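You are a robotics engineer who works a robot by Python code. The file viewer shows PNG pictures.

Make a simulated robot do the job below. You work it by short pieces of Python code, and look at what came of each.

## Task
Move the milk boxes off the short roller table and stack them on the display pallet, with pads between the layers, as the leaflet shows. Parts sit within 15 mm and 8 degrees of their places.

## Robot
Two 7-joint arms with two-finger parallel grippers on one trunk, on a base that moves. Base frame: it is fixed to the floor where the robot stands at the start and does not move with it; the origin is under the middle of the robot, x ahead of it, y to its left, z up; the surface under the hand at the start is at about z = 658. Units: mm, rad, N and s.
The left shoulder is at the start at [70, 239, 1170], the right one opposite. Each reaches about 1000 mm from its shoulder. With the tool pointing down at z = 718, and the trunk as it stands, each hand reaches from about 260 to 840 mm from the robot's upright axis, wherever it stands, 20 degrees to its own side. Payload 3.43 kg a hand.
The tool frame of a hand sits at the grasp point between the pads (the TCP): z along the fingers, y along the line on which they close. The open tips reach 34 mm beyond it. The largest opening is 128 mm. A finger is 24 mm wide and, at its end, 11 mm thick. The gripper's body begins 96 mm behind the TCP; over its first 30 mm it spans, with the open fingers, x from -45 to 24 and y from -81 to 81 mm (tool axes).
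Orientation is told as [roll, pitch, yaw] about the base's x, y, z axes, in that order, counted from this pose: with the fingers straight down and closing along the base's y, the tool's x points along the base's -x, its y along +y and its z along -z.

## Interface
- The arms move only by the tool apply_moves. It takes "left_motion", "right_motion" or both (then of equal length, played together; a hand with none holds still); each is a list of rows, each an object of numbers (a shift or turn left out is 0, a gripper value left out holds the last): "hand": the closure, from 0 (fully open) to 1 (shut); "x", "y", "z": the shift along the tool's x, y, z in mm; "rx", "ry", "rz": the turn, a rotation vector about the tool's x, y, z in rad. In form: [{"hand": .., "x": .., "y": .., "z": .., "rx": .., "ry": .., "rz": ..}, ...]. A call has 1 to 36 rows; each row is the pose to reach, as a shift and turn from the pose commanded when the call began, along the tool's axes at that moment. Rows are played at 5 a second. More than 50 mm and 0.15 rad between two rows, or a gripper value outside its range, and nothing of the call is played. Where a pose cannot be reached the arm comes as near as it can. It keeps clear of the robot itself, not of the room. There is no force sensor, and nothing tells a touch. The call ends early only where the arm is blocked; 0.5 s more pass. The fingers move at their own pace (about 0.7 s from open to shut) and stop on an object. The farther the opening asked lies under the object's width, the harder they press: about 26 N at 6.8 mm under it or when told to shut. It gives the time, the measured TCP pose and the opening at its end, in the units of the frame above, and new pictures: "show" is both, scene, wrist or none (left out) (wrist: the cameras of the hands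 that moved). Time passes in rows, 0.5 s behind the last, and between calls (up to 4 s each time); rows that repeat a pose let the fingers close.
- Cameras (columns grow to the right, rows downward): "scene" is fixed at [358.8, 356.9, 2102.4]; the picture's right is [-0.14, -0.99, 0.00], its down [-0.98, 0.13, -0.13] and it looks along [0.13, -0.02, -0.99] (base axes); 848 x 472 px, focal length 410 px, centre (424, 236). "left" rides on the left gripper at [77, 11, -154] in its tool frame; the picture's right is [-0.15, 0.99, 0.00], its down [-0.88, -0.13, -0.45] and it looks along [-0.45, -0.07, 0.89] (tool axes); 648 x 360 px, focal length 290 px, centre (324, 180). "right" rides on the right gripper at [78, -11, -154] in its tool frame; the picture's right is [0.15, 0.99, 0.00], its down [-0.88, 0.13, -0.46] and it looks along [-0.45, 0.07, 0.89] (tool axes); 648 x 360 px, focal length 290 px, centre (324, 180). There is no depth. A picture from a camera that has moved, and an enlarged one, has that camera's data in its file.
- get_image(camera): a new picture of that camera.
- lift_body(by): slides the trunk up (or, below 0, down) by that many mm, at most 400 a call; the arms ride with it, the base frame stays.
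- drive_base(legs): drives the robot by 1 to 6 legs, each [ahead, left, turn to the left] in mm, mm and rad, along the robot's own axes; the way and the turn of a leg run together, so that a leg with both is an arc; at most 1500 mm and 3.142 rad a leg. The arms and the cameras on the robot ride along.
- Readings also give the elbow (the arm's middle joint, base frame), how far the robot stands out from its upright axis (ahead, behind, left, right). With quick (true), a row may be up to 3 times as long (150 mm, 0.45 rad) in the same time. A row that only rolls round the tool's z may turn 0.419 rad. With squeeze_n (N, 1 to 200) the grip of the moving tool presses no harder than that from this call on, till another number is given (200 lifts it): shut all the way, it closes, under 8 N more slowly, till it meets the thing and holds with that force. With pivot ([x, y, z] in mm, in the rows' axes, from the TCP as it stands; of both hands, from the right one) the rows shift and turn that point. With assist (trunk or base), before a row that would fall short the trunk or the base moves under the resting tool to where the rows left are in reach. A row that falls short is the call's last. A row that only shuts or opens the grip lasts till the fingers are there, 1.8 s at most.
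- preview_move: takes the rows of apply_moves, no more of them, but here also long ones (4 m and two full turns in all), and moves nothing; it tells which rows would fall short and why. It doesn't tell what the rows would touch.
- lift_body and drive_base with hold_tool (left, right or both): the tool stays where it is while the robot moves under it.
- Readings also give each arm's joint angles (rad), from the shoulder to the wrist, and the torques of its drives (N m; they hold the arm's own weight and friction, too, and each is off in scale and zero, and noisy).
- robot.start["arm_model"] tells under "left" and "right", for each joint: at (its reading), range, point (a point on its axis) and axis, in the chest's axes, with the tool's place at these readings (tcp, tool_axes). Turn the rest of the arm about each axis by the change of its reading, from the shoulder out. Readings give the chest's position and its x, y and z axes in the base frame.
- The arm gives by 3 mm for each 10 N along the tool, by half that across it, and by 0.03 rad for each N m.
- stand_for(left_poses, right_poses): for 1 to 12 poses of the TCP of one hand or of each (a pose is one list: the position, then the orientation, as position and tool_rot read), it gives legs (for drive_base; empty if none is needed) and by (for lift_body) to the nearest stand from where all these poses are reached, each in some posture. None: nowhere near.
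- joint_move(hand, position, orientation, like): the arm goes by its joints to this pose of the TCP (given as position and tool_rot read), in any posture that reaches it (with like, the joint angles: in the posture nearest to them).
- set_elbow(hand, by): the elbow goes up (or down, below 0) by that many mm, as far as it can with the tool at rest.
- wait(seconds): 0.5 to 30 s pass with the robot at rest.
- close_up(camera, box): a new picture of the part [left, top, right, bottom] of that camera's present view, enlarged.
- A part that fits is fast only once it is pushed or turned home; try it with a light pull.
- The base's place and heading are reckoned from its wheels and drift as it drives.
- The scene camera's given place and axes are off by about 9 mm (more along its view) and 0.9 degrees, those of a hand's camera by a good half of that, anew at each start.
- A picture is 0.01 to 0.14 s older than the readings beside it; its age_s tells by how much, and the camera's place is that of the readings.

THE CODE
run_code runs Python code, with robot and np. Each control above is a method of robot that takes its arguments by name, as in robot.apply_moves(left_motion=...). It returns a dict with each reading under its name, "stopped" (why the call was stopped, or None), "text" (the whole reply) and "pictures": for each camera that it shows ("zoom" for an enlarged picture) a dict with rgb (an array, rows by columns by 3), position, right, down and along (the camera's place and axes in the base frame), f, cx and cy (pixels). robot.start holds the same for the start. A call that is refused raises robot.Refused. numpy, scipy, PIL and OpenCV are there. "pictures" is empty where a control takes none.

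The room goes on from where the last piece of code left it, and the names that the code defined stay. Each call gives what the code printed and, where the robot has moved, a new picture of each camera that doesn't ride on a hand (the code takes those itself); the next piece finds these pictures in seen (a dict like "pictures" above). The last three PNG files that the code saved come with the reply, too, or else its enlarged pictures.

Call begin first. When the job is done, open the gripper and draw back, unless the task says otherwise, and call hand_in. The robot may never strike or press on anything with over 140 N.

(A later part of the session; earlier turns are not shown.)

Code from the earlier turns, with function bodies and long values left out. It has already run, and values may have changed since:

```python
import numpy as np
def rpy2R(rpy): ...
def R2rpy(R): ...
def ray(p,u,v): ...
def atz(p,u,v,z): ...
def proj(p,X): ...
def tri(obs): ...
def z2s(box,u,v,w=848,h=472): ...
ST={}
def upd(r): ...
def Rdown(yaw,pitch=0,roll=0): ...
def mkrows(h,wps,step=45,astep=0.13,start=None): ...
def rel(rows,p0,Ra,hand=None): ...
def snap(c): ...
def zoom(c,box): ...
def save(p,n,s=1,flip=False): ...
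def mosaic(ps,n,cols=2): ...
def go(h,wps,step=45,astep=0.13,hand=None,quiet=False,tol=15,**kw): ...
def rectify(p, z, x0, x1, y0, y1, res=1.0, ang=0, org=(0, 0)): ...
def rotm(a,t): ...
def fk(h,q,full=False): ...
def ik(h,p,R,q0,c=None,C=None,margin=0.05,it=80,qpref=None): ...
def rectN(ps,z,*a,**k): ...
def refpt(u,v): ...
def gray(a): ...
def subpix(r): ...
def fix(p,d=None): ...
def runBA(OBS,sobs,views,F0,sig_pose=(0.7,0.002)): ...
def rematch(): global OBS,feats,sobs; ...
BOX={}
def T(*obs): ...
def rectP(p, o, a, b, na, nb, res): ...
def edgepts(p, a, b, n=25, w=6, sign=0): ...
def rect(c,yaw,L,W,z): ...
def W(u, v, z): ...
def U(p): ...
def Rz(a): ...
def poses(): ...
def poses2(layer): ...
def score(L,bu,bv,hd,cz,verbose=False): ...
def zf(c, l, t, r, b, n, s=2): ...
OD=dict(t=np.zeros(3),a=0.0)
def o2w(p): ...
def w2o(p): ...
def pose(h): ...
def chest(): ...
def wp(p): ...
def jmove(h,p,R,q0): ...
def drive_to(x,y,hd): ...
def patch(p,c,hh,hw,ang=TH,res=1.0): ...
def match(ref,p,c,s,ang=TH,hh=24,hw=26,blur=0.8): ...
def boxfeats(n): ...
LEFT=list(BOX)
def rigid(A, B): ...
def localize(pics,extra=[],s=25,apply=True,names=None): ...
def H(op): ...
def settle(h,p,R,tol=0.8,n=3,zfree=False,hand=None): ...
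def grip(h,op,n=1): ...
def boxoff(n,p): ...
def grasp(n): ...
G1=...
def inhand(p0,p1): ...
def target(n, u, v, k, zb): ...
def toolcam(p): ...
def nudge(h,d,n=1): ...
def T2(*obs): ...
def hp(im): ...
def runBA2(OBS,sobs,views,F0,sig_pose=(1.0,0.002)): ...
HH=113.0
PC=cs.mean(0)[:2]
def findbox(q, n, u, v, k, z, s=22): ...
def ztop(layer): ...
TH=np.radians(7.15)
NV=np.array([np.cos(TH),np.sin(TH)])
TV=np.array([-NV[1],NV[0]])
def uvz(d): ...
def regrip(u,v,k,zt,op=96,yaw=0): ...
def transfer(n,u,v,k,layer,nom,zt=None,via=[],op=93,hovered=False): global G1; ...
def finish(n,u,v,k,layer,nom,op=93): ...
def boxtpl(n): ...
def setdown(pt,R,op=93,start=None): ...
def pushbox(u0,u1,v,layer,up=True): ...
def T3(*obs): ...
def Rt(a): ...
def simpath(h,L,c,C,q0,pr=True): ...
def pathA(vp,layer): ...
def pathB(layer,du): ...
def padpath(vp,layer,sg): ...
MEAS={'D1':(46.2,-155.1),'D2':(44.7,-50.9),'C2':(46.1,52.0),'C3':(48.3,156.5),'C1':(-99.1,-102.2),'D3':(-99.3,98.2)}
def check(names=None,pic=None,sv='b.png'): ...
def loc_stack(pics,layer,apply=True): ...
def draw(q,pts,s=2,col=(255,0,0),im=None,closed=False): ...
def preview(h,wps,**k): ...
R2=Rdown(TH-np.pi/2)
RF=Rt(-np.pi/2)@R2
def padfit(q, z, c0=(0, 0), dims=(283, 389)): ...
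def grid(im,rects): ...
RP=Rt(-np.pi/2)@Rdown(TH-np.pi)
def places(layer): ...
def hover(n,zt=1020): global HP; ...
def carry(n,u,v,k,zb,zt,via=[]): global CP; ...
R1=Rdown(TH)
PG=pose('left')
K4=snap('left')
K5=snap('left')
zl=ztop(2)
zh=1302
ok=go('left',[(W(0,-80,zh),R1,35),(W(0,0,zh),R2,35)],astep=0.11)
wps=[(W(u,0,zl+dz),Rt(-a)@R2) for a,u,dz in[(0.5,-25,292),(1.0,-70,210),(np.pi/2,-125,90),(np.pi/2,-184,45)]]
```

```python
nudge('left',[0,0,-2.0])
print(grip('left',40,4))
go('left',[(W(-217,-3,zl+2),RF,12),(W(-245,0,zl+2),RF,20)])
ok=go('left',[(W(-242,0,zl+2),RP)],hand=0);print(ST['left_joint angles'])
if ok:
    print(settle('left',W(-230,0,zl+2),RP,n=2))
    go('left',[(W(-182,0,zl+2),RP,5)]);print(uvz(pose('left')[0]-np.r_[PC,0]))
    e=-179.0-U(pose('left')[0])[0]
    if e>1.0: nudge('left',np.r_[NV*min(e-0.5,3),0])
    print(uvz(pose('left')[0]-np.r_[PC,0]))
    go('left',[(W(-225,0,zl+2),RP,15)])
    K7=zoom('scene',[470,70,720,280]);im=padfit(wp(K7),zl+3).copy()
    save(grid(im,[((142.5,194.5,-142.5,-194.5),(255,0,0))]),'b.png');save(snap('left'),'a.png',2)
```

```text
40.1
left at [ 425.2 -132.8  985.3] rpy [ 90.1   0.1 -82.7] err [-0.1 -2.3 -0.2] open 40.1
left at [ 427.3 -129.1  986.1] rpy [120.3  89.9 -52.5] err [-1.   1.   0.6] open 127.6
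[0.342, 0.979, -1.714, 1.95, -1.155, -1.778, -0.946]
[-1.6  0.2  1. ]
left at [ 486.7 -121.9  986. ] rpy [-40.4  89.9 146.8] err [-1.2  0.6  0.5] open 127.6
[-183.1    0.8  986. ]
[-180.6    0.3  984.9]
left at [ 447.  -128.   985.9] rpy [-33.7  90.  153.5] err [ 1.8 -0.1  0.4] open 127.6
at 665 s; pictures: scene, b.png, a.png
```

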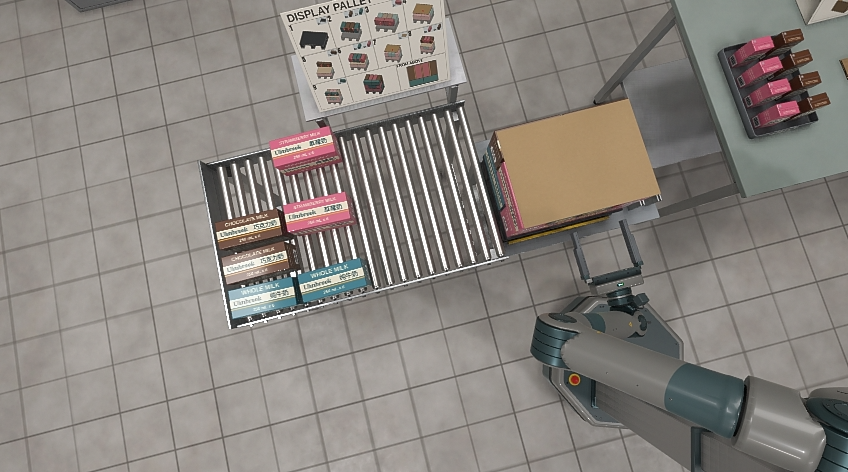

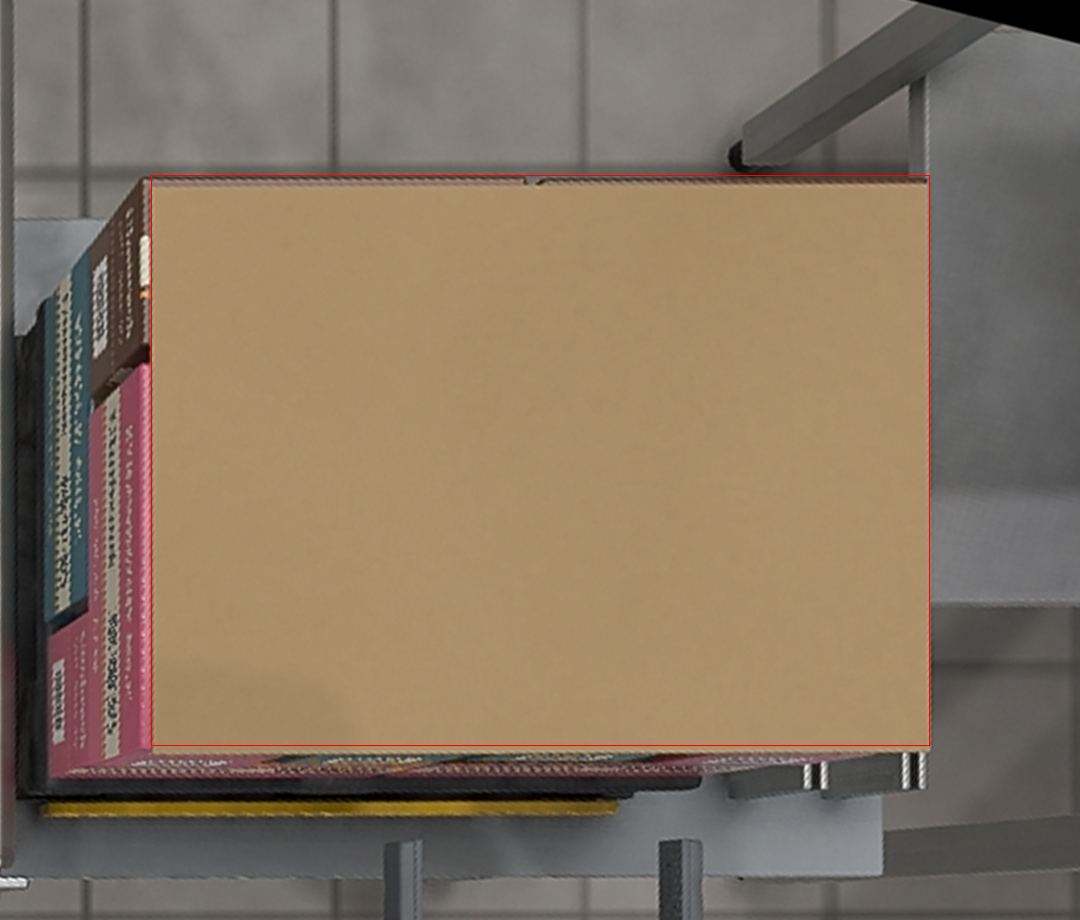

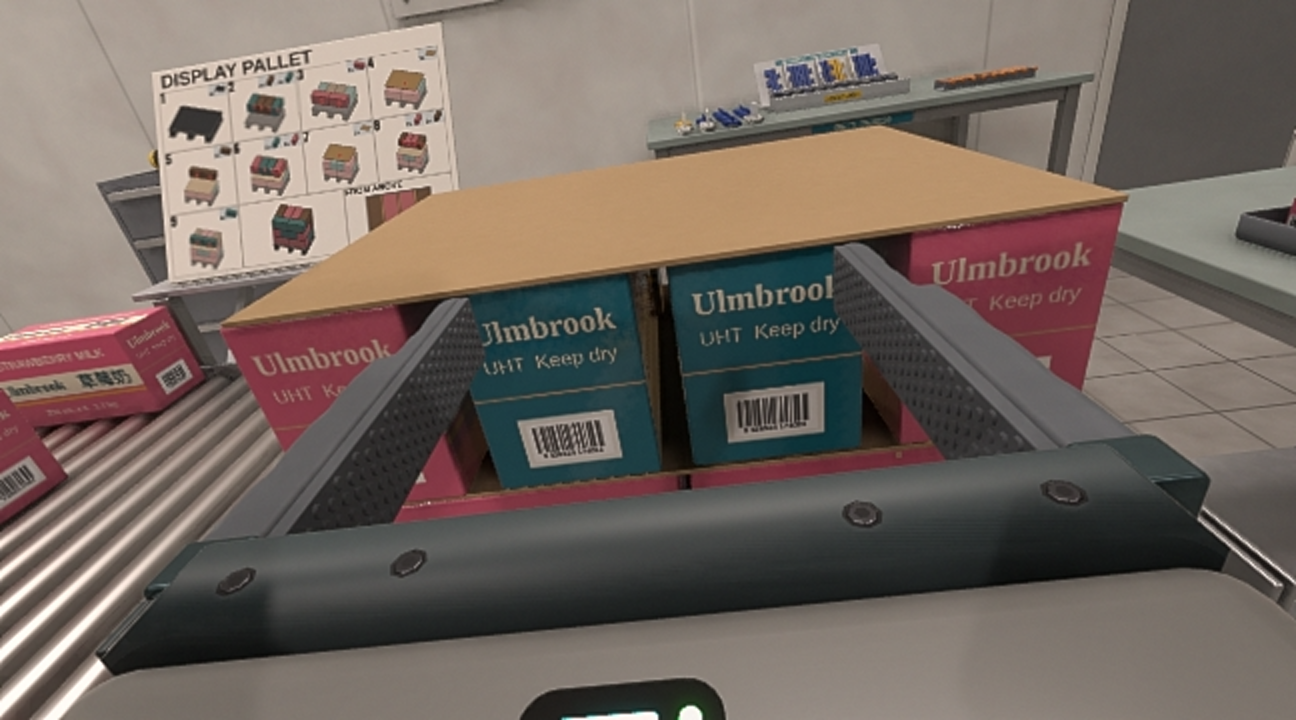

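```python
ok=go('left',[(W(-235,0,zl+100),RP),(W(-110,0,zl+160),Rt(-1.1)@Rdown(TH-2.4)),(W(-50,0,zl+260),Rt(-0.6)@Rdown(TH-np.pi/2)),(W(-100,60,1320),Rdown(TH))])
if ok: jmove('left',W(-200,160,1320),Rdown(TH+np.pi/2+0.4),[1.39,1.7,-1.07,2.1,-1.36,1.8,-0.3])
def pk(ns): return [(n,np.r_[BOX[n]['p'][:2],z],TH+np.pi/2) for n in ns for z in(868,1012)]
z3=ztop(3)
PA=pk(['A2','A3','B3','B5'])+[(f'P{v}',W(44,v,z3+dz),TH) for v in(155,-155) for dz in(0,138)]
PB=pk(['A1','B1'])+[(f'P{v}',W(-112,v,z3+dz),TH+np.pi/2) for v in(100,-100) for dz in(0,138)]+[(f'push{v}',W(-180,v,z3+dz),TH) for v in(100,-100) for dz in(-55,60)]
for cd in[(-570,330,-0.6),(-570,350,-0.7),(-570,310,-0.55),(-570,380,-0.8)]:
    for cz in(1350,1400): print('A',cd,cz,score(PA,*cd,cz))
for cd in[(-570,330,-0.6),(-620,350,-0.4),(-680,350,-0.4),(-680,330,-0.5),(-640,320,-0.3)]:
    for cz in(1350,1400): print('B',cd,cz,score(PB,*cd,cz))
```

```text
left at [ 562.6  -54.5 1318.8] rpy [0.2 0.1 7.3] err [ 0.8 -1.7 -1.2] open 127.6
ik [1.37, 1.6, -1.09, 2.02, -1.44, 1.82, -0.41] 0.0 0.0 elbow [ 168.7  201.  1470.3]
left [ 451.1   35.  1321.5] [1.286, 1.604, -1.004, 2.025, -1.433, 1.82, -0.405] [172.9, 198.1, 1468.6]
A (-570, 330, -0.6) 1350 [('P155', 1237, 0.09), ('B5', 868, 0.11), ('P-155', 1237, 0.15)]
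A (-570, 330, -0.6) 1400 [('B5', 868, -0.03), ('A2', 868, 0.07), ('P155', 1237, 0.18)]
A (-570, 350, -0.7) 1350 [('P155', 1237, 0.08), ('A3', 868, 0.18), ('A2', 1012, 0.18)]
A (-570, 350, -0.7) 1400 [('B5', 868, -0.02), ('A2', 868, 0.13), ('P155', 1237, 0.17)]
A (-570, 310, -0.55) 1350 [('B5', 868, -0.06), ('P155', 1237, 0.09), ('P-155', 1237, 0.2)]
A (-570, 310, -0.55) 1400 [('B5', 868, -0.18), ('A2', 868, 0.16), ('P155', 1237, 0.18)]
A (-570, 380, -0.8) 1350 [('A2', 1012, 0.05), ('P155', 1237, 0.07), ('A2', 868, 0.17)]
A (-570, 380, -0.8) 1400 [('A2', 1012, 0.11), ('A3', 868, 0.14), ('B5', 868, 0.15)]
B (-570, 330, -0.6) 1350 [('A1', 1012, 0.09), ('P100', 1237, 0.18), ('push100', 1159, 0.21)]
B (-570, 330, -0.6) 1400 [('B1', 868, 0.07), ('A1', 1012, 0.16), ('P100', 1237, 0.21)]
B (-620, 350, -0.4) 1350 [('P100', 1237, 0.2), ('P-100', 1237, 0.26), ('push100', 1159, 0.26)]
B (-620, 350, -0.4) 1400 [('P100', 1237, 0.24), ('push-100', 1044, 0.25), ('push-100', 1159, 0.27)]
B (-680, 350, -0.4) 1350 [('P100', 1237, 0.19), ('P-100', 1237, 0.21), ('P-100', 1099, 0.25)]
B (-680, 350, -0.4) 1400 [('P-100', 1237, 0.24), ('P-100', 1099, 0.24), ('P100', 1237, 0.25)]
B (-680, 330, -0.5) 1350 [('P100', 1237, 0.16), ('push100', 1159, 0.24), ('P-100', 1237, 0.25)]
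B (-680, 330, -0.5) 1400 [('P100', 1237, 0.22), ('P-100', 1237, 0.31), ('push100', 1159, 0.31)]
B (-640, 320, -0.3) 1350 [('P-100', 1237, 0.19), ('P100', 1237, 0.2), ('push-100', 1044, 0.21)]
B (-640, 320, -0.3) 1400 [('push-100', 1044, 0.2), ('P-100', 1237, 0.21), ('P-100', 1099, 0.21)]
at 679 s; pictures: scene
```

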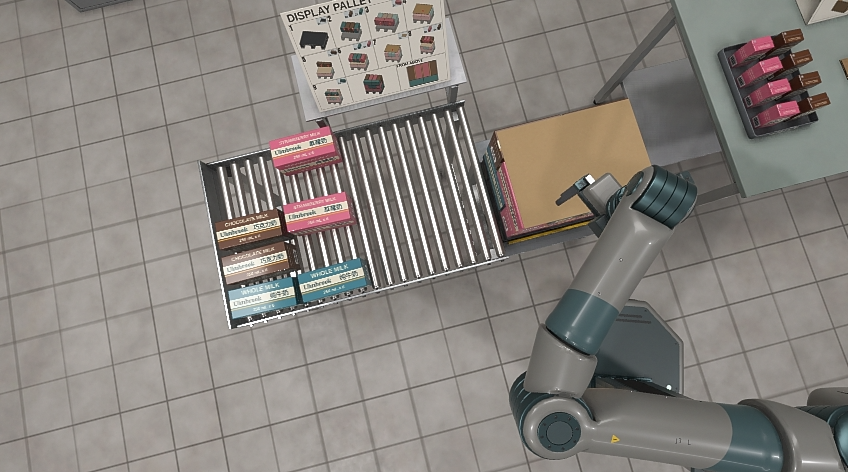

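```python
b=W(-720,345,0);drive_to(b[0],b[1],-0.65)
b=W(-570,345,0);drive_to(b[0],b[1],-0.65)
def trunk(z):
    d=z-ST['chest position'][2]
    if abs(d)>12: upd(robot.lift_body(by=float(d)))
go('left',[(W(70,620,1230),Rdown(TH+np.pi/2))]);trunk(1310)
go('left',[(W(70,700,1090),Rdown(TH+np.pi/2))]);P1=snap('left')
go('left',[(W(0,780,1070),Rdown(TH+np.pi/2+0.2))]);P2=snap('left')
localize([P1,P2]);print(OD,ST['left_joint angles'])
go('left',[(W(90,560,1120),Rdown(TH+np.pi/2))]);trunk(1420)
go('left',[(W(70,330,1260),Rdown(TH+0.8)),(W(-30,20,1270),Rdown(TH))]);P4=snap('left')
im=padfit(wp(P4),ztop(2)+3).copy();save(grid(im,[((139,194.5,-146,-195),(255,0,0))]),'a.png');mosaic([P1,P2],'b.png')
```

```text
base [-87.4, 137.8, -0.643] None
base [60.1, 168.5, -0.642] None
left at [ 664.1  523.  1230. ] rpy [ 0.3 -0.1 97.1] err [ 3.4 -1.  -0. ] open 127.6
left at [ 647.2  603.3 1089.1] rpy [-0.1  0.1 97.2] err [-3.6 -0.1 -0.9] open 127.6
left at [ 571.9  673.6 1069.5] rpy [ -0.2   0.1 108.4] err [ 0.6 -0.4 -0.5] open 127.6
 n 6 shift [ 0.7 -6.1] deg -0.03 res 0.23 at [609.6 639.7]
 n 10 shift [ 1.2 -5.1] deg -0.12 res 0.13 at [601.2 732. ]
 n 5 shift [-0.2 -0.5] deg 0.06 res 0.27 at [604.2 624. ]
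 n 11 shift [0.2 0.5] deg -0.04 res 0.15 at [605.4 720.6]
{'t': array([-0.4,  2.1,  0. ]), 'a': np.float64(0.0005047551430685737)} [1.246, 2.328, -1.548, 2.032, -1.464, 1.278, -0.918]
left at [ 691.7  467.8 1121.4] rpy [ 0.5 -0.3 97.5] err [3.6 0.9 1.4] open 127.6
left at [ 635.1  -85.1 1271.1] rpy [-0.2 -0.1  7.2] err [-1.  -1.3  1.1] open 127.6
at 700 s; pictures: scene, a.png, b.png
```

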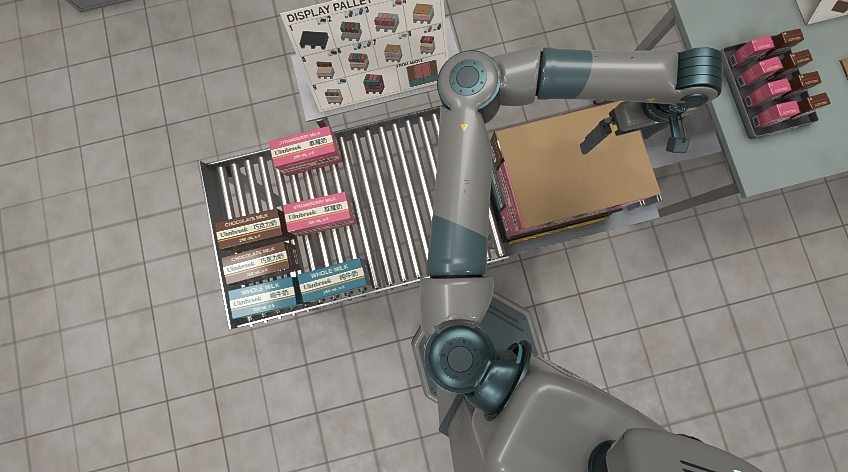

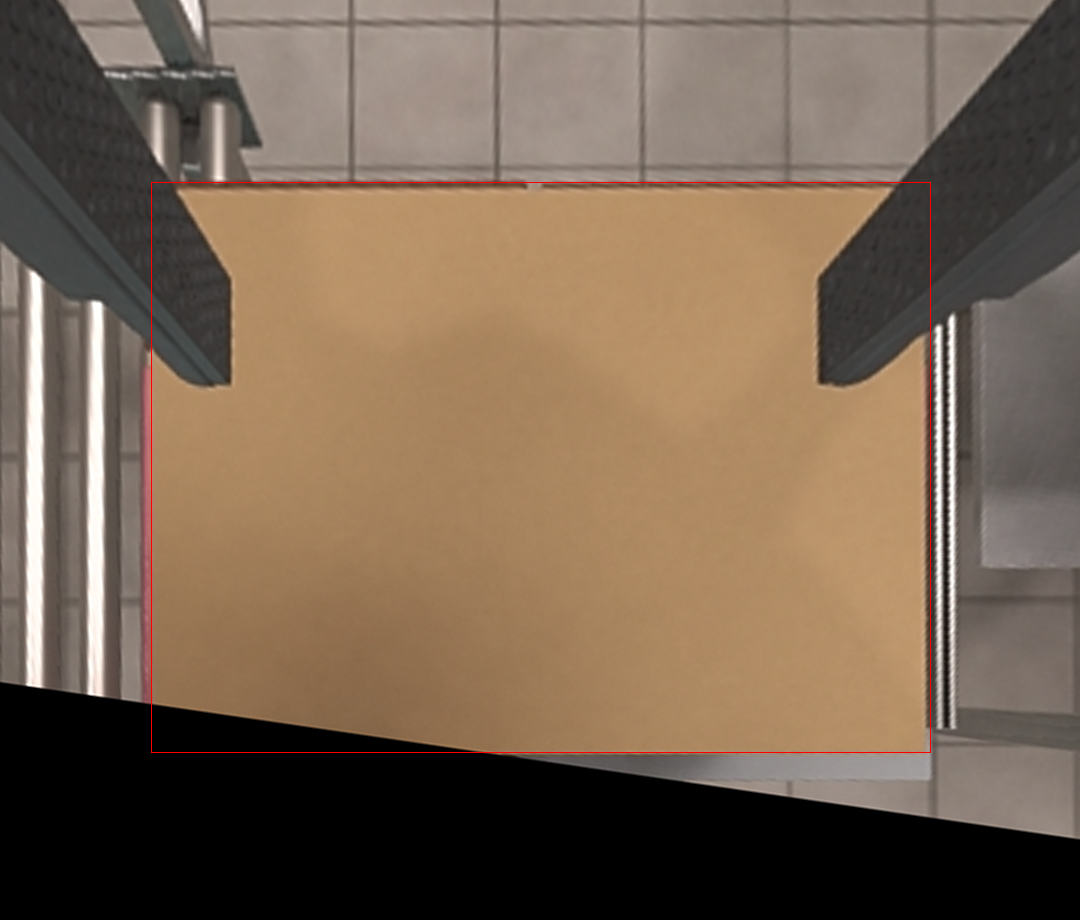

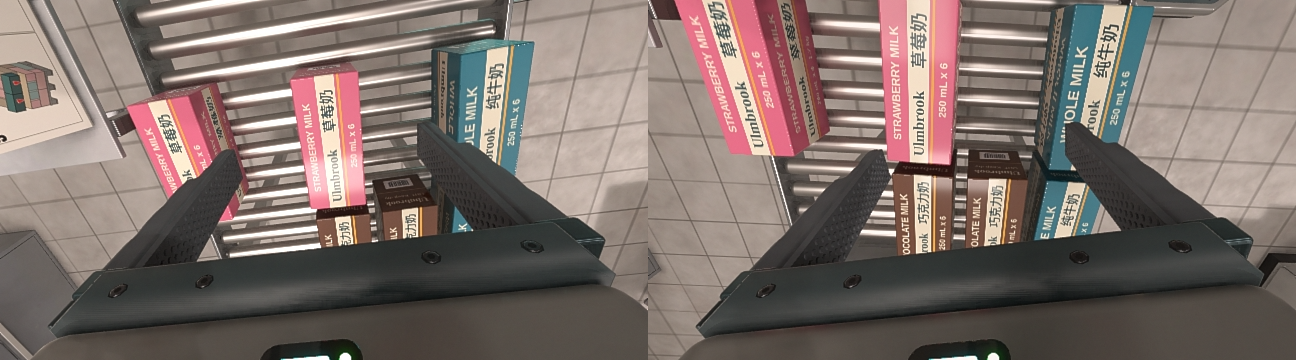

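```python
OD['t']=OD['t']+np.r_[2*NV-1*TV,0]
RK=Rdown(TH+np.pi/2)
def hover3(n,cz=1310):
    p=pose('left')[0]
    if U(p)[1]<400:
        if not go('left',[(np.r_[p[:2],max(p[2],1215)],None),(W(70,330,1230),Rdown(TH+1.0)),(W(90,560,1140),RK)],quiet=True):return False
    trunk(cz)
    p=pose('left')[0]
    if not go('left',[(np.r_[p[:2],1020],None)],quiet=True):return False
    return hover(n)
def carry3(n,u,v,k,cz=1420):
    p0,R0_=pose('left');zt=ztop(3)+HH+25;pt,R=target(n,u,v,k,ztop(3)-HH)
    if not go('left',[(np.r_[p0[:2],1012],R0_,25),(W(max(U(p0)[0],70),min(U(p0)[1],700),1020),RK,35),(W(100,520,1060),RK,35)],astep=0.11,quiet=True):return False
    trunk(cz)
    if not go('left',[(W(100,440,zt),RK,30),(W(80,300,zt),Rdown(TH+(1.0 if k==0 else np.pi/2)),35),(np.r_[pt[:2],zt],R,35)],astep=0.11,quiet=True):return False
    e=settle('left',np.r_[pt[:2],zt],R)
    global CP
    CP=snap('left');print(n,'over place',e,'inhand',inhand(G1,CP),'open',ST['left_opening'],'q',np.round(ST['left_joint angles'],2).tolist())
    return True
def transfer3(n,u,v,k,nom,hovered=False):
    global G1
    if not hovered and not hover3(n):return False
    if not grasp(n):return False
    G1=snap('left');LEFT.remove(n)
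    if not carry3(n,u,v,k):return False
    ih=inhand(G1,CP)
    if ST['left_opening']<80 or max(abs(ih[0][1]),abs(ih[1][1]))>2.5: print('box moved in hand');return False
    return finish(n,u,v,k,3,nom)
if transfer3('A3',44.5,-155.5,0,(44,-153)):
    if hover3('B3'): check()
```

```text
A3 hover err [0.9 0.2 0.2] open 95.6 seen offset (u,v) [[1.8, -0.7], [1.8, -0.1], [1.8, 0.4]] q [1.62, 2.13, -2.02, 1.19, -1.44, 1.19, -1.78]
A3 errs [0.7 1.2 0.1] [0.2 0.  1.2] [0.1 1.8 0.6] closed 85.9 tcp [-0.2  2.   0.7] rpy [ 0.2  0.1 96.2]
A3 over place [-0.8 -0.4  0.4] inhand [(0.97, 0.1, 0.0), (0.88, 0.2, -0.0)] open 85.9 q [1.61, 0.11, -1.44, 0.79, -1.64, 1.69, -1.69]
set down: zs [0.5, -1.4, -2.7, -3.0] at [-2.5 -0.  -3. ] after open [-0.2 -1.  -4.9] rising [-2.7  2.2 17. ] open 93.1
   A3 C L 3 at [  43.8 -155.7] off [-0.2 -2.7] turn 0.0 score 0.76
B3 hover err [-1.1  0.5 -0.2] open 95.9 seen offset (u,v) [[2.1, 0.1], [2.2, 0.2], [2.3, 0.5]] q [1.37, 2.06, -1.9, 1.81, -1.6, 1.05, -1.1]
   A3 C L 3 at [  40.8 -152.7] off [-3.2  0.3] turn 0.0 score 0.92
at 755 s; pictures: scene, b.png
```

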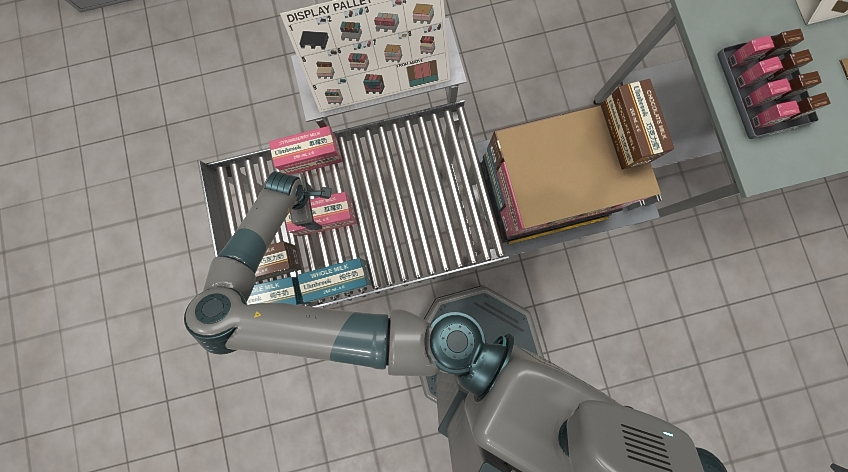

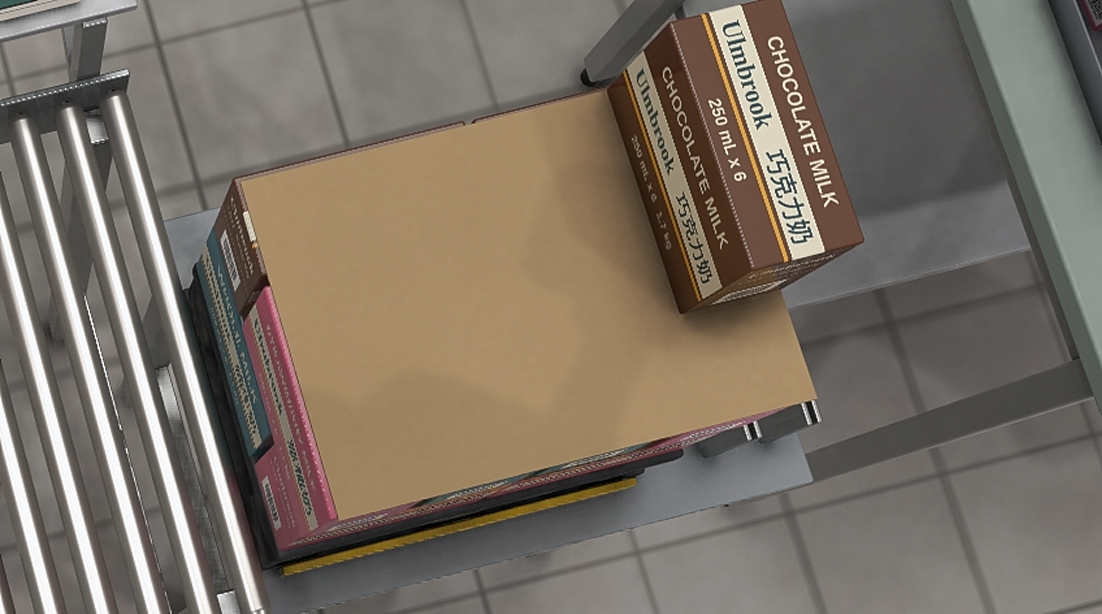

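```python
PT=2.0
print(ztop(3))
if transfer3('B3',45,-52,0,(44,-51),hovered=True):
    if hover3('B5',1280): check()
```

```text
1097.5
B3 errs [-1.2  0.8  0.7] [ 0.3  0.  -1.1] [-0.3 -0.1  0.6] closed 86.1 tcp [-0.6 -0.1  0.8] rpy [ 0.2 -0.1 95.5]
B3 over place [0.6 0.3 1.1] inhand [(0.96, 0.0, -0.0), (0.79, 0.1, 0.0)] open 86.1 q [1.56, 0.4, -1.39, 1.3, -1.63, 1.75, -1.48]
set down: zs [3.8, -0.4, -1.7, -1.8] at [ 1.4  0.2 -1.8] after open [ 1.  -0.5 -4. ] rising [ 1.3  1.2 13.2] open 92.6
   B3 S L 3 at [ 45.9 -51. ] off [ 1.9 -0. ] turn -0.5 score 0.83
B5 hover err [ 1.  -0.6  0.3] open 95.9 seen offset (u,v) [[2.2, 0.0], [2.3, 0.1], [2.3, 0.3]] q [1.17, 1.59, -1.61, 0.98, -1.31, 1.22, -1.44]
   A3 C L 3 at [  41.2 -154. ] off [-2.8 -1. ] turn 0.0 score 0.96
   B3 S L 3 at [ 43.  -49.8] off [-1.   1.2] turn -0.5 score 0.92
at 799 s; pictures: scene, b.png
```

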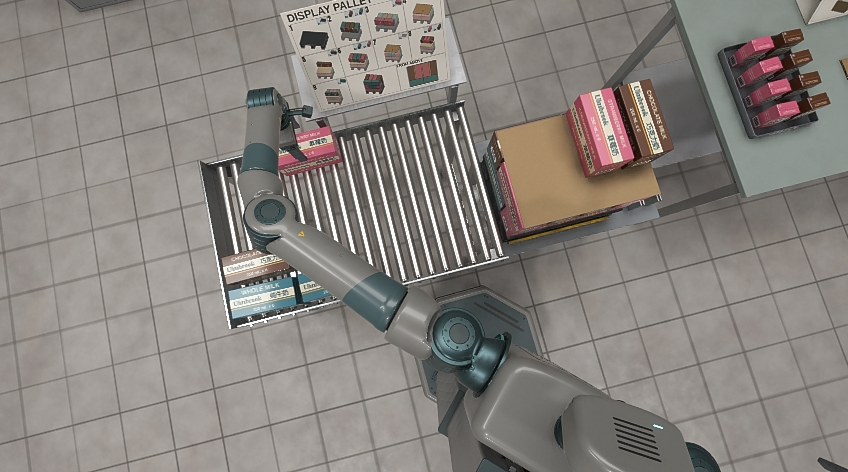

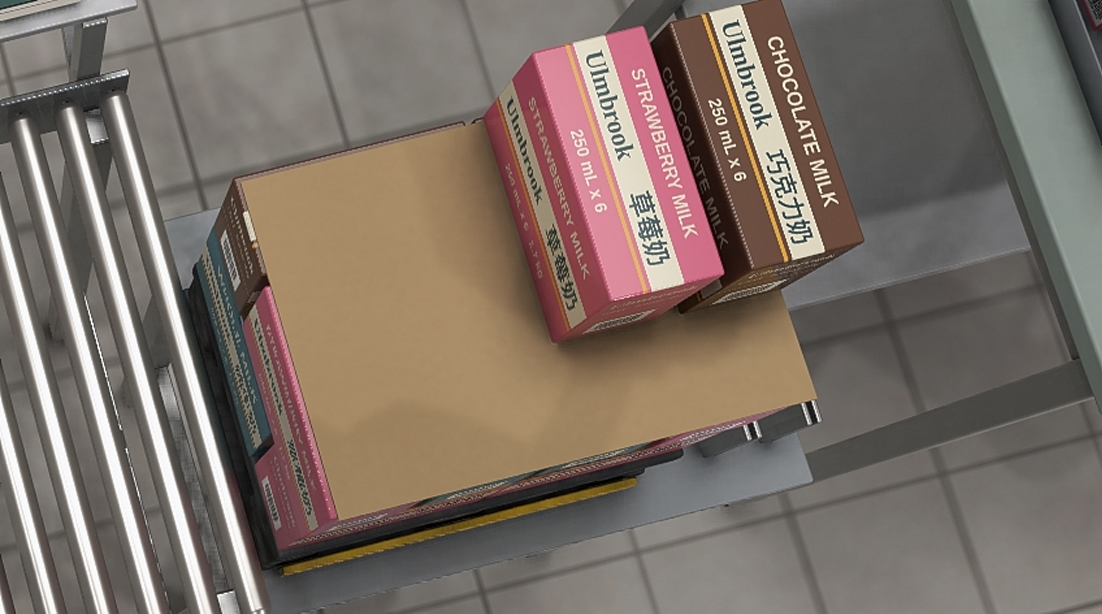

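```python
if transfer3('B5',45.5,51.5,0,(44,51),hovered=True):
    if hover3('A2',1320):
        check(sv=None)
        if transfer3('A2',45.5,154.5,0,(44,153),hovered=True):
            go('left',[(W(70,330,1240),Rdown(TH+1.0)),(W(90,560,1200),RK)]);check(pic=zoom('scene',[480,60,700,255]))
```

```text
B5 errs [-0.2 -0.3 -0.9] [-1.   1.9  0.5] [ 0.7  0.5 -1.1] closed 85.6 tcp [-1.5 -0.8  0. ] rpy [ 0.   0.4 97.9]
B5 over place [-0.7  0.9  0.4] inhand [(0.94, 0.1, -0.0), (0.77, 0.1, -0.0)] open 85.6 q [1.53, 0.65, -1.35, 1.65, -1.59, 1.77, -1.38]
set down: zs [3.4, 0.7, -0.8, -1.2] at [ 0.9 -1.1 -1.2] after open [ 2.3  0.  -4.8] rising [ 2.  -0.4 12.8] open 93.1
   B5 S L 3 at [46.7 53.6] off [2.7 2.6] turn -0.5 score 0.77
A2 hover err [ 1.6 -0.9  0.4] open 96.0 seen offset (u,v) [[2.5, -1.1], [2.6, -0.9], [2.6, -0.8]] q [1.52, 2.36, -2.03, 1.48, -1.48, 1.08, -1.71]
   A3 C L 3 at [  41.2 -153.9] off [-2.8 -0.9] turn 0.0 score 0.96
   B3 S L 3 at [ 42.9 -49.8] off [-1.1  1.2] turn -0.5 score 0.91
   B5 S L 3 at [43.9 53.3] off [-0.1  2.3] turn -0.5 score 0.92
A2 errs [-0.9  2.4 -0.6] [-0.5 -0.8 -0.4] [-1.1  0.   1.3] closed 86.0 tcp [ 0.4 -0.4  0.4] rpy [ 0.1  0.1 97.7]
A2 over place [ 1.4  0.5 -1.9] inhand [(0.94, 0.0, 0.1), (0.87, 0.1, 0.0)] open 86.0 q [1.48, 0.88, -1.29, 1.9, -1.56, 1.78, -1.36]
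set down: zs [5.2, 0.9, -0.4, -0.5] at [-1.5  0.7 -0.5] after open [-2.4 -1.1 -3.3] rising [ 1.   2.3 13.8] open 92.6
   A2 C L 3 at [ 45.2 155.6] off [1.2 2.6] turn 0.0 score 0.85
left at [ 691.3  465.4 1200.3] rpy [ 0.1  0.2 96.9] err [ 3.2 -1.5  0.3] open 92.6
   A3 C L 3 at [  41.2 -153.9] off [-2.8 -0.9] turn 0.0 score 0.97
   B3 S L 3 at [ 42.9 -49.8] off [-1.1  1.2] turn -0.5 score 0.88
   B5 S L 3 at [43.7 53. ] off [-0.3  2. ] turn 0.0 score 0.93
   A2 C L 3 at [ 43.2 156.8] off [-0.8  3.8] turn 0.0 score 0.81
at 877 s; pictures: scene, b.png
```

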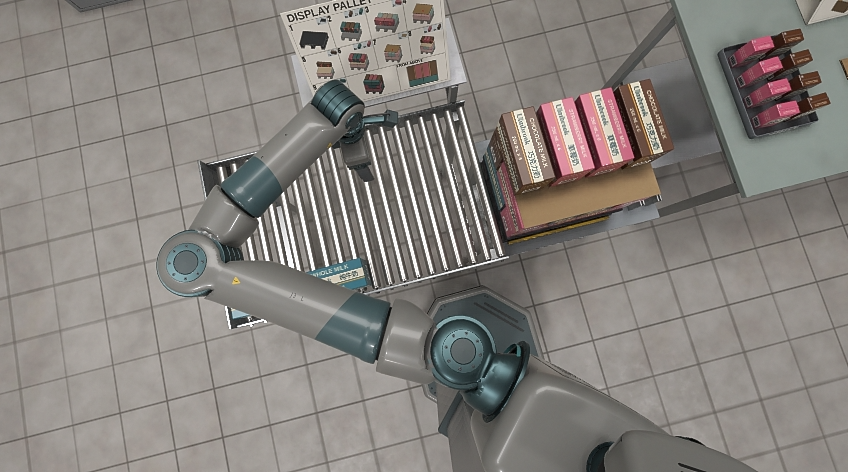

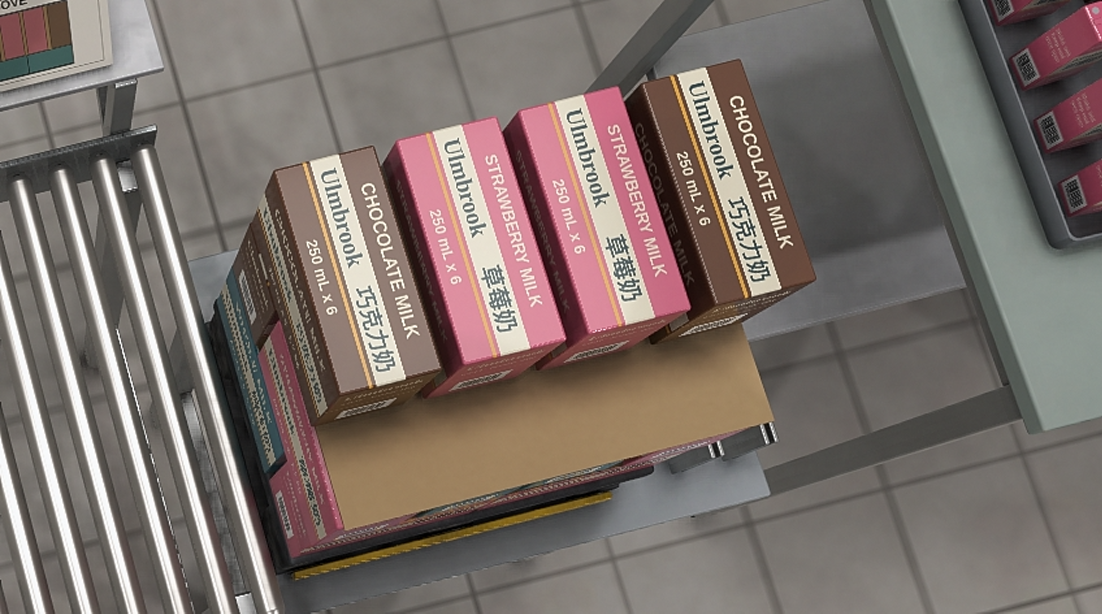

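```python
MEAS.update({'A3':(41.2,-153.9),'B3':(42.9,-49.8),'B5':(43.8,53.2),'A2':(43.2,156.8)})
go('left',[(W(60,500,1260),RK)],hand=0)
b=W(-650,345,0);drive_to(b[0],b[1],-0.42)
trunk(1445)
go('left',[(W(30,330,1290),Rdown(TH+1.0)),(W(10,70,1310),Rdown(TH))]);K1=snap('left')
go('left',[(W(10,-60,1310),Rdown(TH))]);K2=snap('left')
loc_stack([K1,K2],3);mosaic([K1,K2],'a.png');print(ST['left_joint angles'])
```

```text
left at [ 665.5  398.7 1255.2] rpy [-0.1 -0.5 97.5] err [-0.2 -5.  -4.8] open 128.0
base [-18.0, 165.8, -0.422] None
left at [ 668.9  -31.  1310. ] rpy [-0.3 -0.2  7.1] err [-0.7 -1.8  0. ] open 128.0
left at [ 688.7 -158.6 1312.1] rpy [0.2 0.1 7. ] err [ 2.9 -0.4  2.1] open 128.0
   A3 [ 1.8 -0.9] 0.0 0.75
   B5 [ 1.3 -1.8] 0.0 0.82
   A2 [ 1.6 -2.1] -0.5 0.75
   A3 [ 1.3 -0.8] 0.0 0.87
   B3 [ 1.3 -1. ] -0.5 0.82
shift [-1.6  1.1  0. ] deg -0.0016566181689415202 res 0.7788216273181767
[1.686, -0.065, -1.431, 0.613, -1.614, 1.742, -1.916]
at 887 s; pictures: scene, a.png
```

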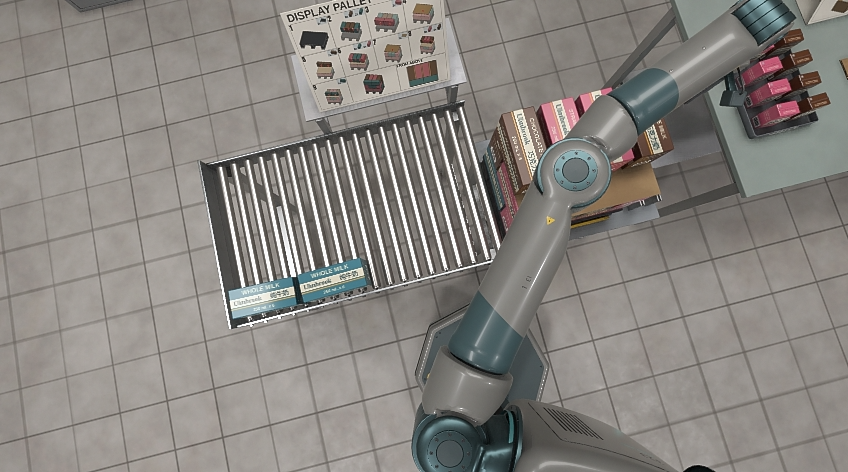

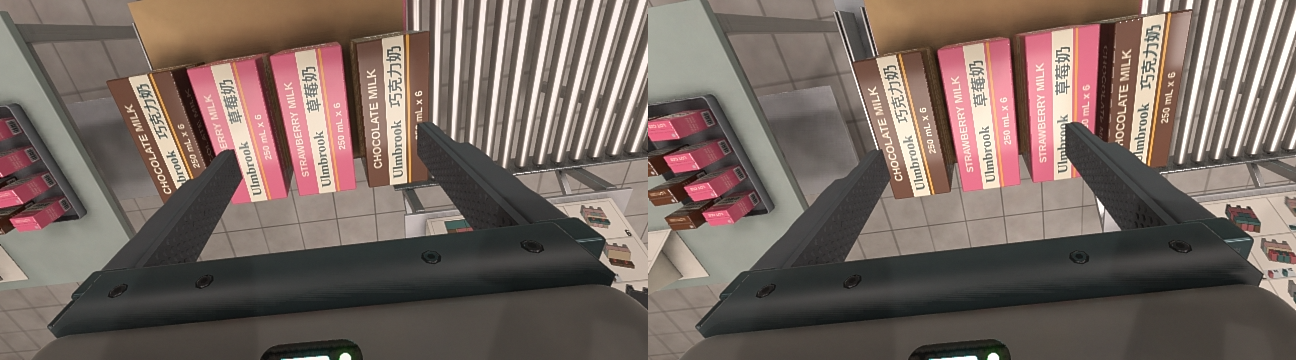

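```python
if transfer3('B1',-116,-99.5,1,(-99,-98.5)):
    if hover3('A1',1320): check(pic=zoom('scene',[480,60,700,255]))
```

```text
B1 hover err [ 0.1  0.5 -0.2] open 96.3 seen offset (u,v) [[0.5, -0.2], [0.5, -0.3]] q [1.24, 1.98, -1.85, 2.15, -1.8, 1.01, -0.79]
B1 errs [-0.2  0.1  0.4] [0.8 0.7 0.1] [ 2.6 -0.8 -0.5] closed 85.9 tcp [ 0.7  0.2 -0.4] rpy [ 0.2  0.1 98. ]
B1 over place [-0.2  1.  -1.7] inhand [(0.93, -0.0, 0.1), (0.76, 0.1, 0.0)] open 85.9 q [1.59, -0.08, -1.41, 1.0, -1.64, 1.71, 0.04]
set down: zs [3.8, -0.4, -1.5, -1.6] at [-0.3  1.8 -1.6] after open [ 0.7  1.4 -3.8] rising [-1.3  2.7 15.1] open 92.7
   B1 W L 3 at [-115.3  -97.5] off [-16.3   1. ] turn -0.5 score 0.88
A1 hover err [ 0.2 -0.3 -1.4] open 95.5 seen offset (u,v) [[0.8, 0.8], [0.8, 1.3], [0.8, 1.6]] q [1.33, 2.1, -1.97, 1.63, -1.46, 0.96, -1.58]
   A3 C L 3 at [  41.1 -153.9] off [-2.9 -0.9] turn 0.0 score 0.97
   B3 S L 3 at [ 42.8 -49.8] off [-1.2  1.2] turn -0.5 score 0.89
   B5 S L 3 at [43.6 53. ] off [-0.4  2. ] turn 0.0 score 0.92
   A2 C L 3 at [ 43.2 156.7] off [-0.8  3.7] turn 0.0 score 0.81
   B1 W L 3 at [-116.1  -96.3] off [-17.1   2.2] turn -0.5 score 0.96
at 944 s; pictures: scene, b.png
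```

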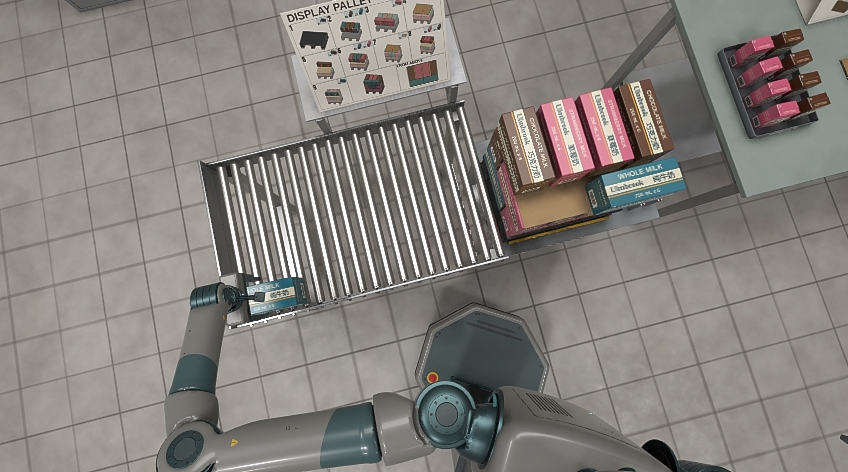

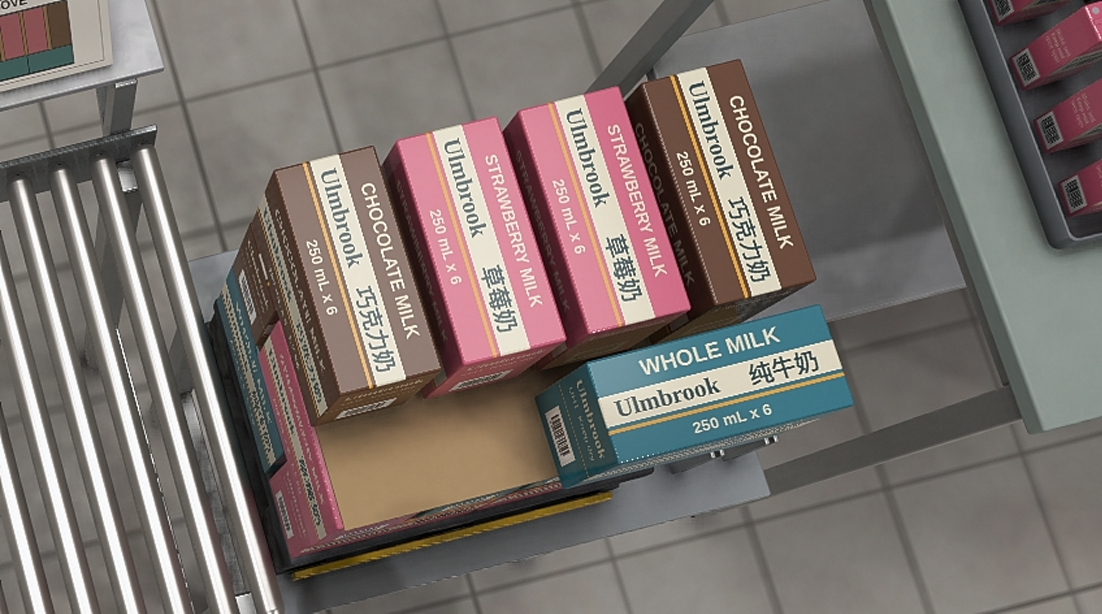

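```python
if transfer3('A1',-115,102,1,(-99,98.5),hovered=True):
    go('left',[(W(-120,60,1260),Rdown(TH))],hand=0);K1=snap('left')
    check(['A1','B1'],pic=K1,sv=None);save(K1,'a.png',2);print(ST['left_joint angles'])
```

```text
A1 errs [ 0.  -0.9  0.2] [-0.9 -1.3  1.1] [-0.1 -0.1  1.3] closed 86.0 tcp [-0.4  0.1  1.5] rpy [ 0.1  0.2 95.3]
A1 over place [-1.  -0.4 -1.2] inhand [(0.91, 0.0, 0.1), (0.79, 0.1, 0.0)] open 86.0 q [1.54, 0.42, -1.38, 1.77, -1.57, 1.75, 0.33]
set down: zs [2.6, 0.3, -2.8, -2.9] at [ 1.1  0.  -2.9] after open [ 0.3  0.9 -3.2] rising [-1.1  0.6 12.6] open 92.9
   A1 W L 3 at [-113.6  100.8] off [-14.6   2.3] turn 0.0 score 0.62
left at [ 544.9  -57.7 1257.5] rpy [ 0.2 -0.2  6.8] err [ 3.  -2.4 -2.5] open 128.1
   A1 W L 3 at [-116.   102.6] off [-17.    4.1] turn 0.0 score 0.58
   B1 W L 3 at [-117.2  -94.8] off [-18.2   3.7] turn -0.5 score 0.85
[1.602, 0.318, -1.419, 1.63, -1.534, 1.733, -1.283]
at 979 s; pictures: scene, a.png
```

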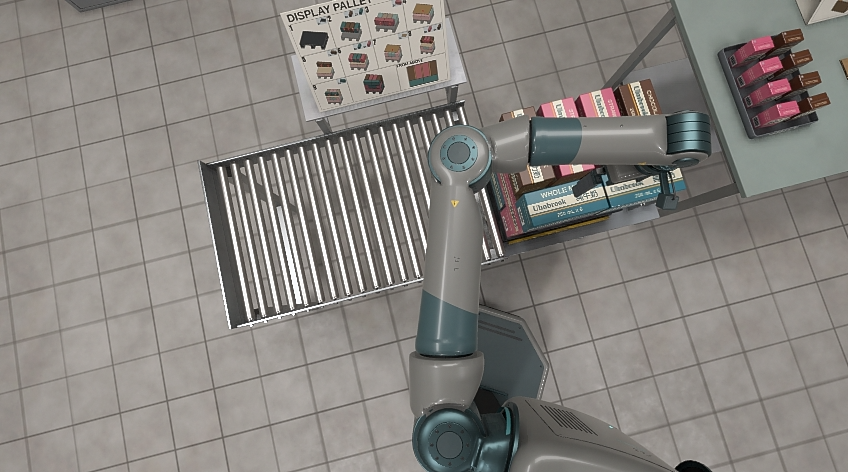

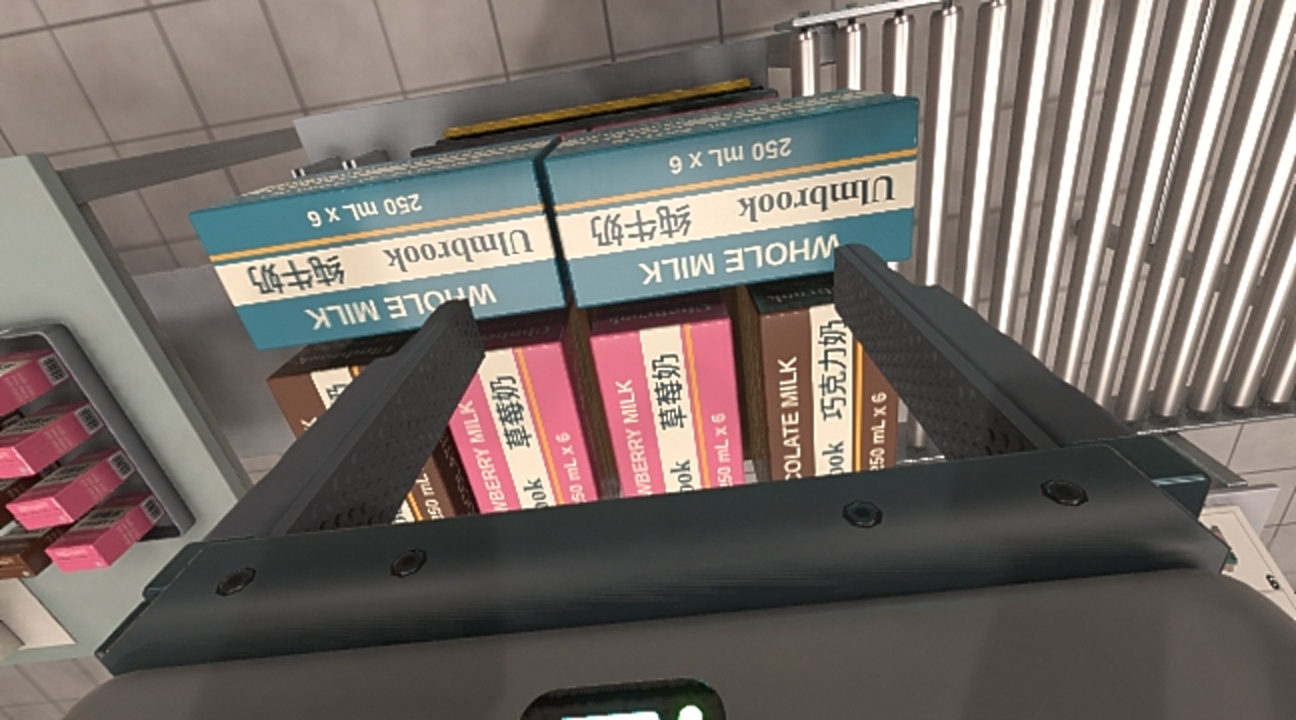

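```python
ok=pushbox(-116,-99,102,3) and pushbox(-117,-99.5,-96,3)
go('left',[(W(-170,-96,1230),None),(W(-100,300,1230),Rdown(TH+0.8)),(W(0,650,1200),RK)])
KF=zoom('scene',[480,60,720,255]);check(pic=KF)
```

```text
pushed to [ 1.1 -0.6  0.2] [0.2 0.  6.8]
pushed to [-0.5 -2.2 -1.1] [0.1 0.  7.1]
left at [ 582.   543.9 1195.8] rpy [ 0.4  0.2 97.4] err [-5.5 -1.1 -4.2] open 128.1
   A3 C L 3 at [  41.9 -154. ] off [-2.1 -1. ] turn 0.0 score 0.97
   B3 S L 3 at [ 43.5 -49.8] off [-0.5  1.2] turn -0.5 score 0.85
   B5 S L 3 at [44.2 53. ] off [0.2 2. ] turn 0.0 score 0.94
   A2 C L 3 at [ 43.9 156.7] off [-0.1  3.7] turn 0.0 score 0.81
   B1 W L 3 at [-98.5 -98.6] off [ 0.5 -0.1] turn -0.5 score 0.9
   A1 W L 3 at [-98.  100.5] off [1. 2.] turn -0.5 score 0.82
at 1003 s; pictures: scene, b.png
```

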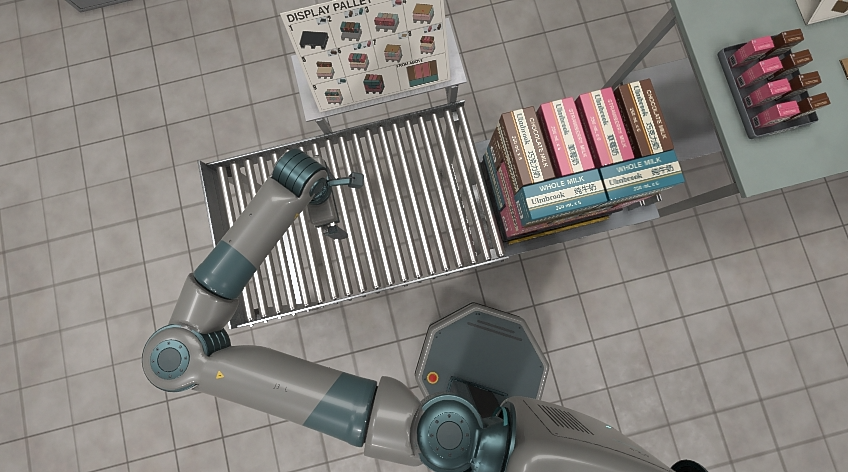

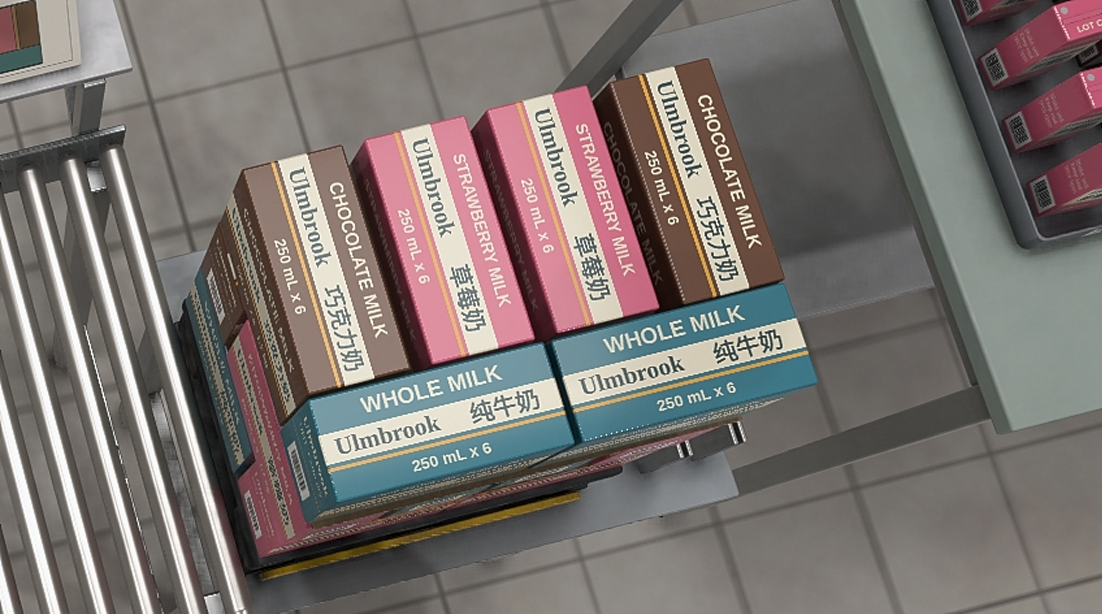

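```python
b=W(-1150,345,0);drive_to(b[0],b[1],-0.42)
b=W(-1150,-60,0);drive_to(b[0],b[1],-0.42)
print(uvz(pose('left')[0]-np.r_[PC,0]))
ok=go('left',[(W(-440,0,1130),Rt(-0.4)@Rdown(TH+0.0))])
KF2=snap('left');save(KF2,'a.png',2,True);print(ST['left_joint angles'])
q=wp(KF2);im=rectP(q,W(-142.5,240,1130),np.r_[-TV,0],[0,0,-1],960,860,0.5);save(im,'b.png')
upd(robot.wait(seconds=3));check(pic=zoom('scene',[480,60,720,255]),sv='c.png')
```

```text
base [-505.6, 91.0, -0.418] None
base [-457.0, -311.0, -0.406] None
[-506.4  248.4 1194.6]
left at [ 232.9 -152.5 1130.8] rpy [  0.2 -22.9   7.1] err [1.  2.2 0.8] open 128.1
[1.295, 1.145, -1.435, 2.089, -2.128, 1.492, -1.646]
   A3 C L 3 at [  41.9 -154. ] off [-2.1 -1. ] turn 0.0 score 0.97
   B3 S L 3 at [ 43.5 -49.8] off [-0.5  1.2] turn -0.5 score 0.85
   B5 S L 3 at [44.2 53. ] off [0.2 2. ] turn 0.0 score 0.94
   A2 C L 3 at [ 43.9 156.7] off [-0.1  3.7] turn 0.0 score 0.81
   B1 W L 3 at [-98.5 -98.6] off [ 0.5 -0.1] turn -0.5 score 0.9
   A1 W L 3 at [-98.  100.5] off [1. 2.] turn -0.5 score 0.82
at 1016 s; pictures: scene, a.png, b.png, c.png
```

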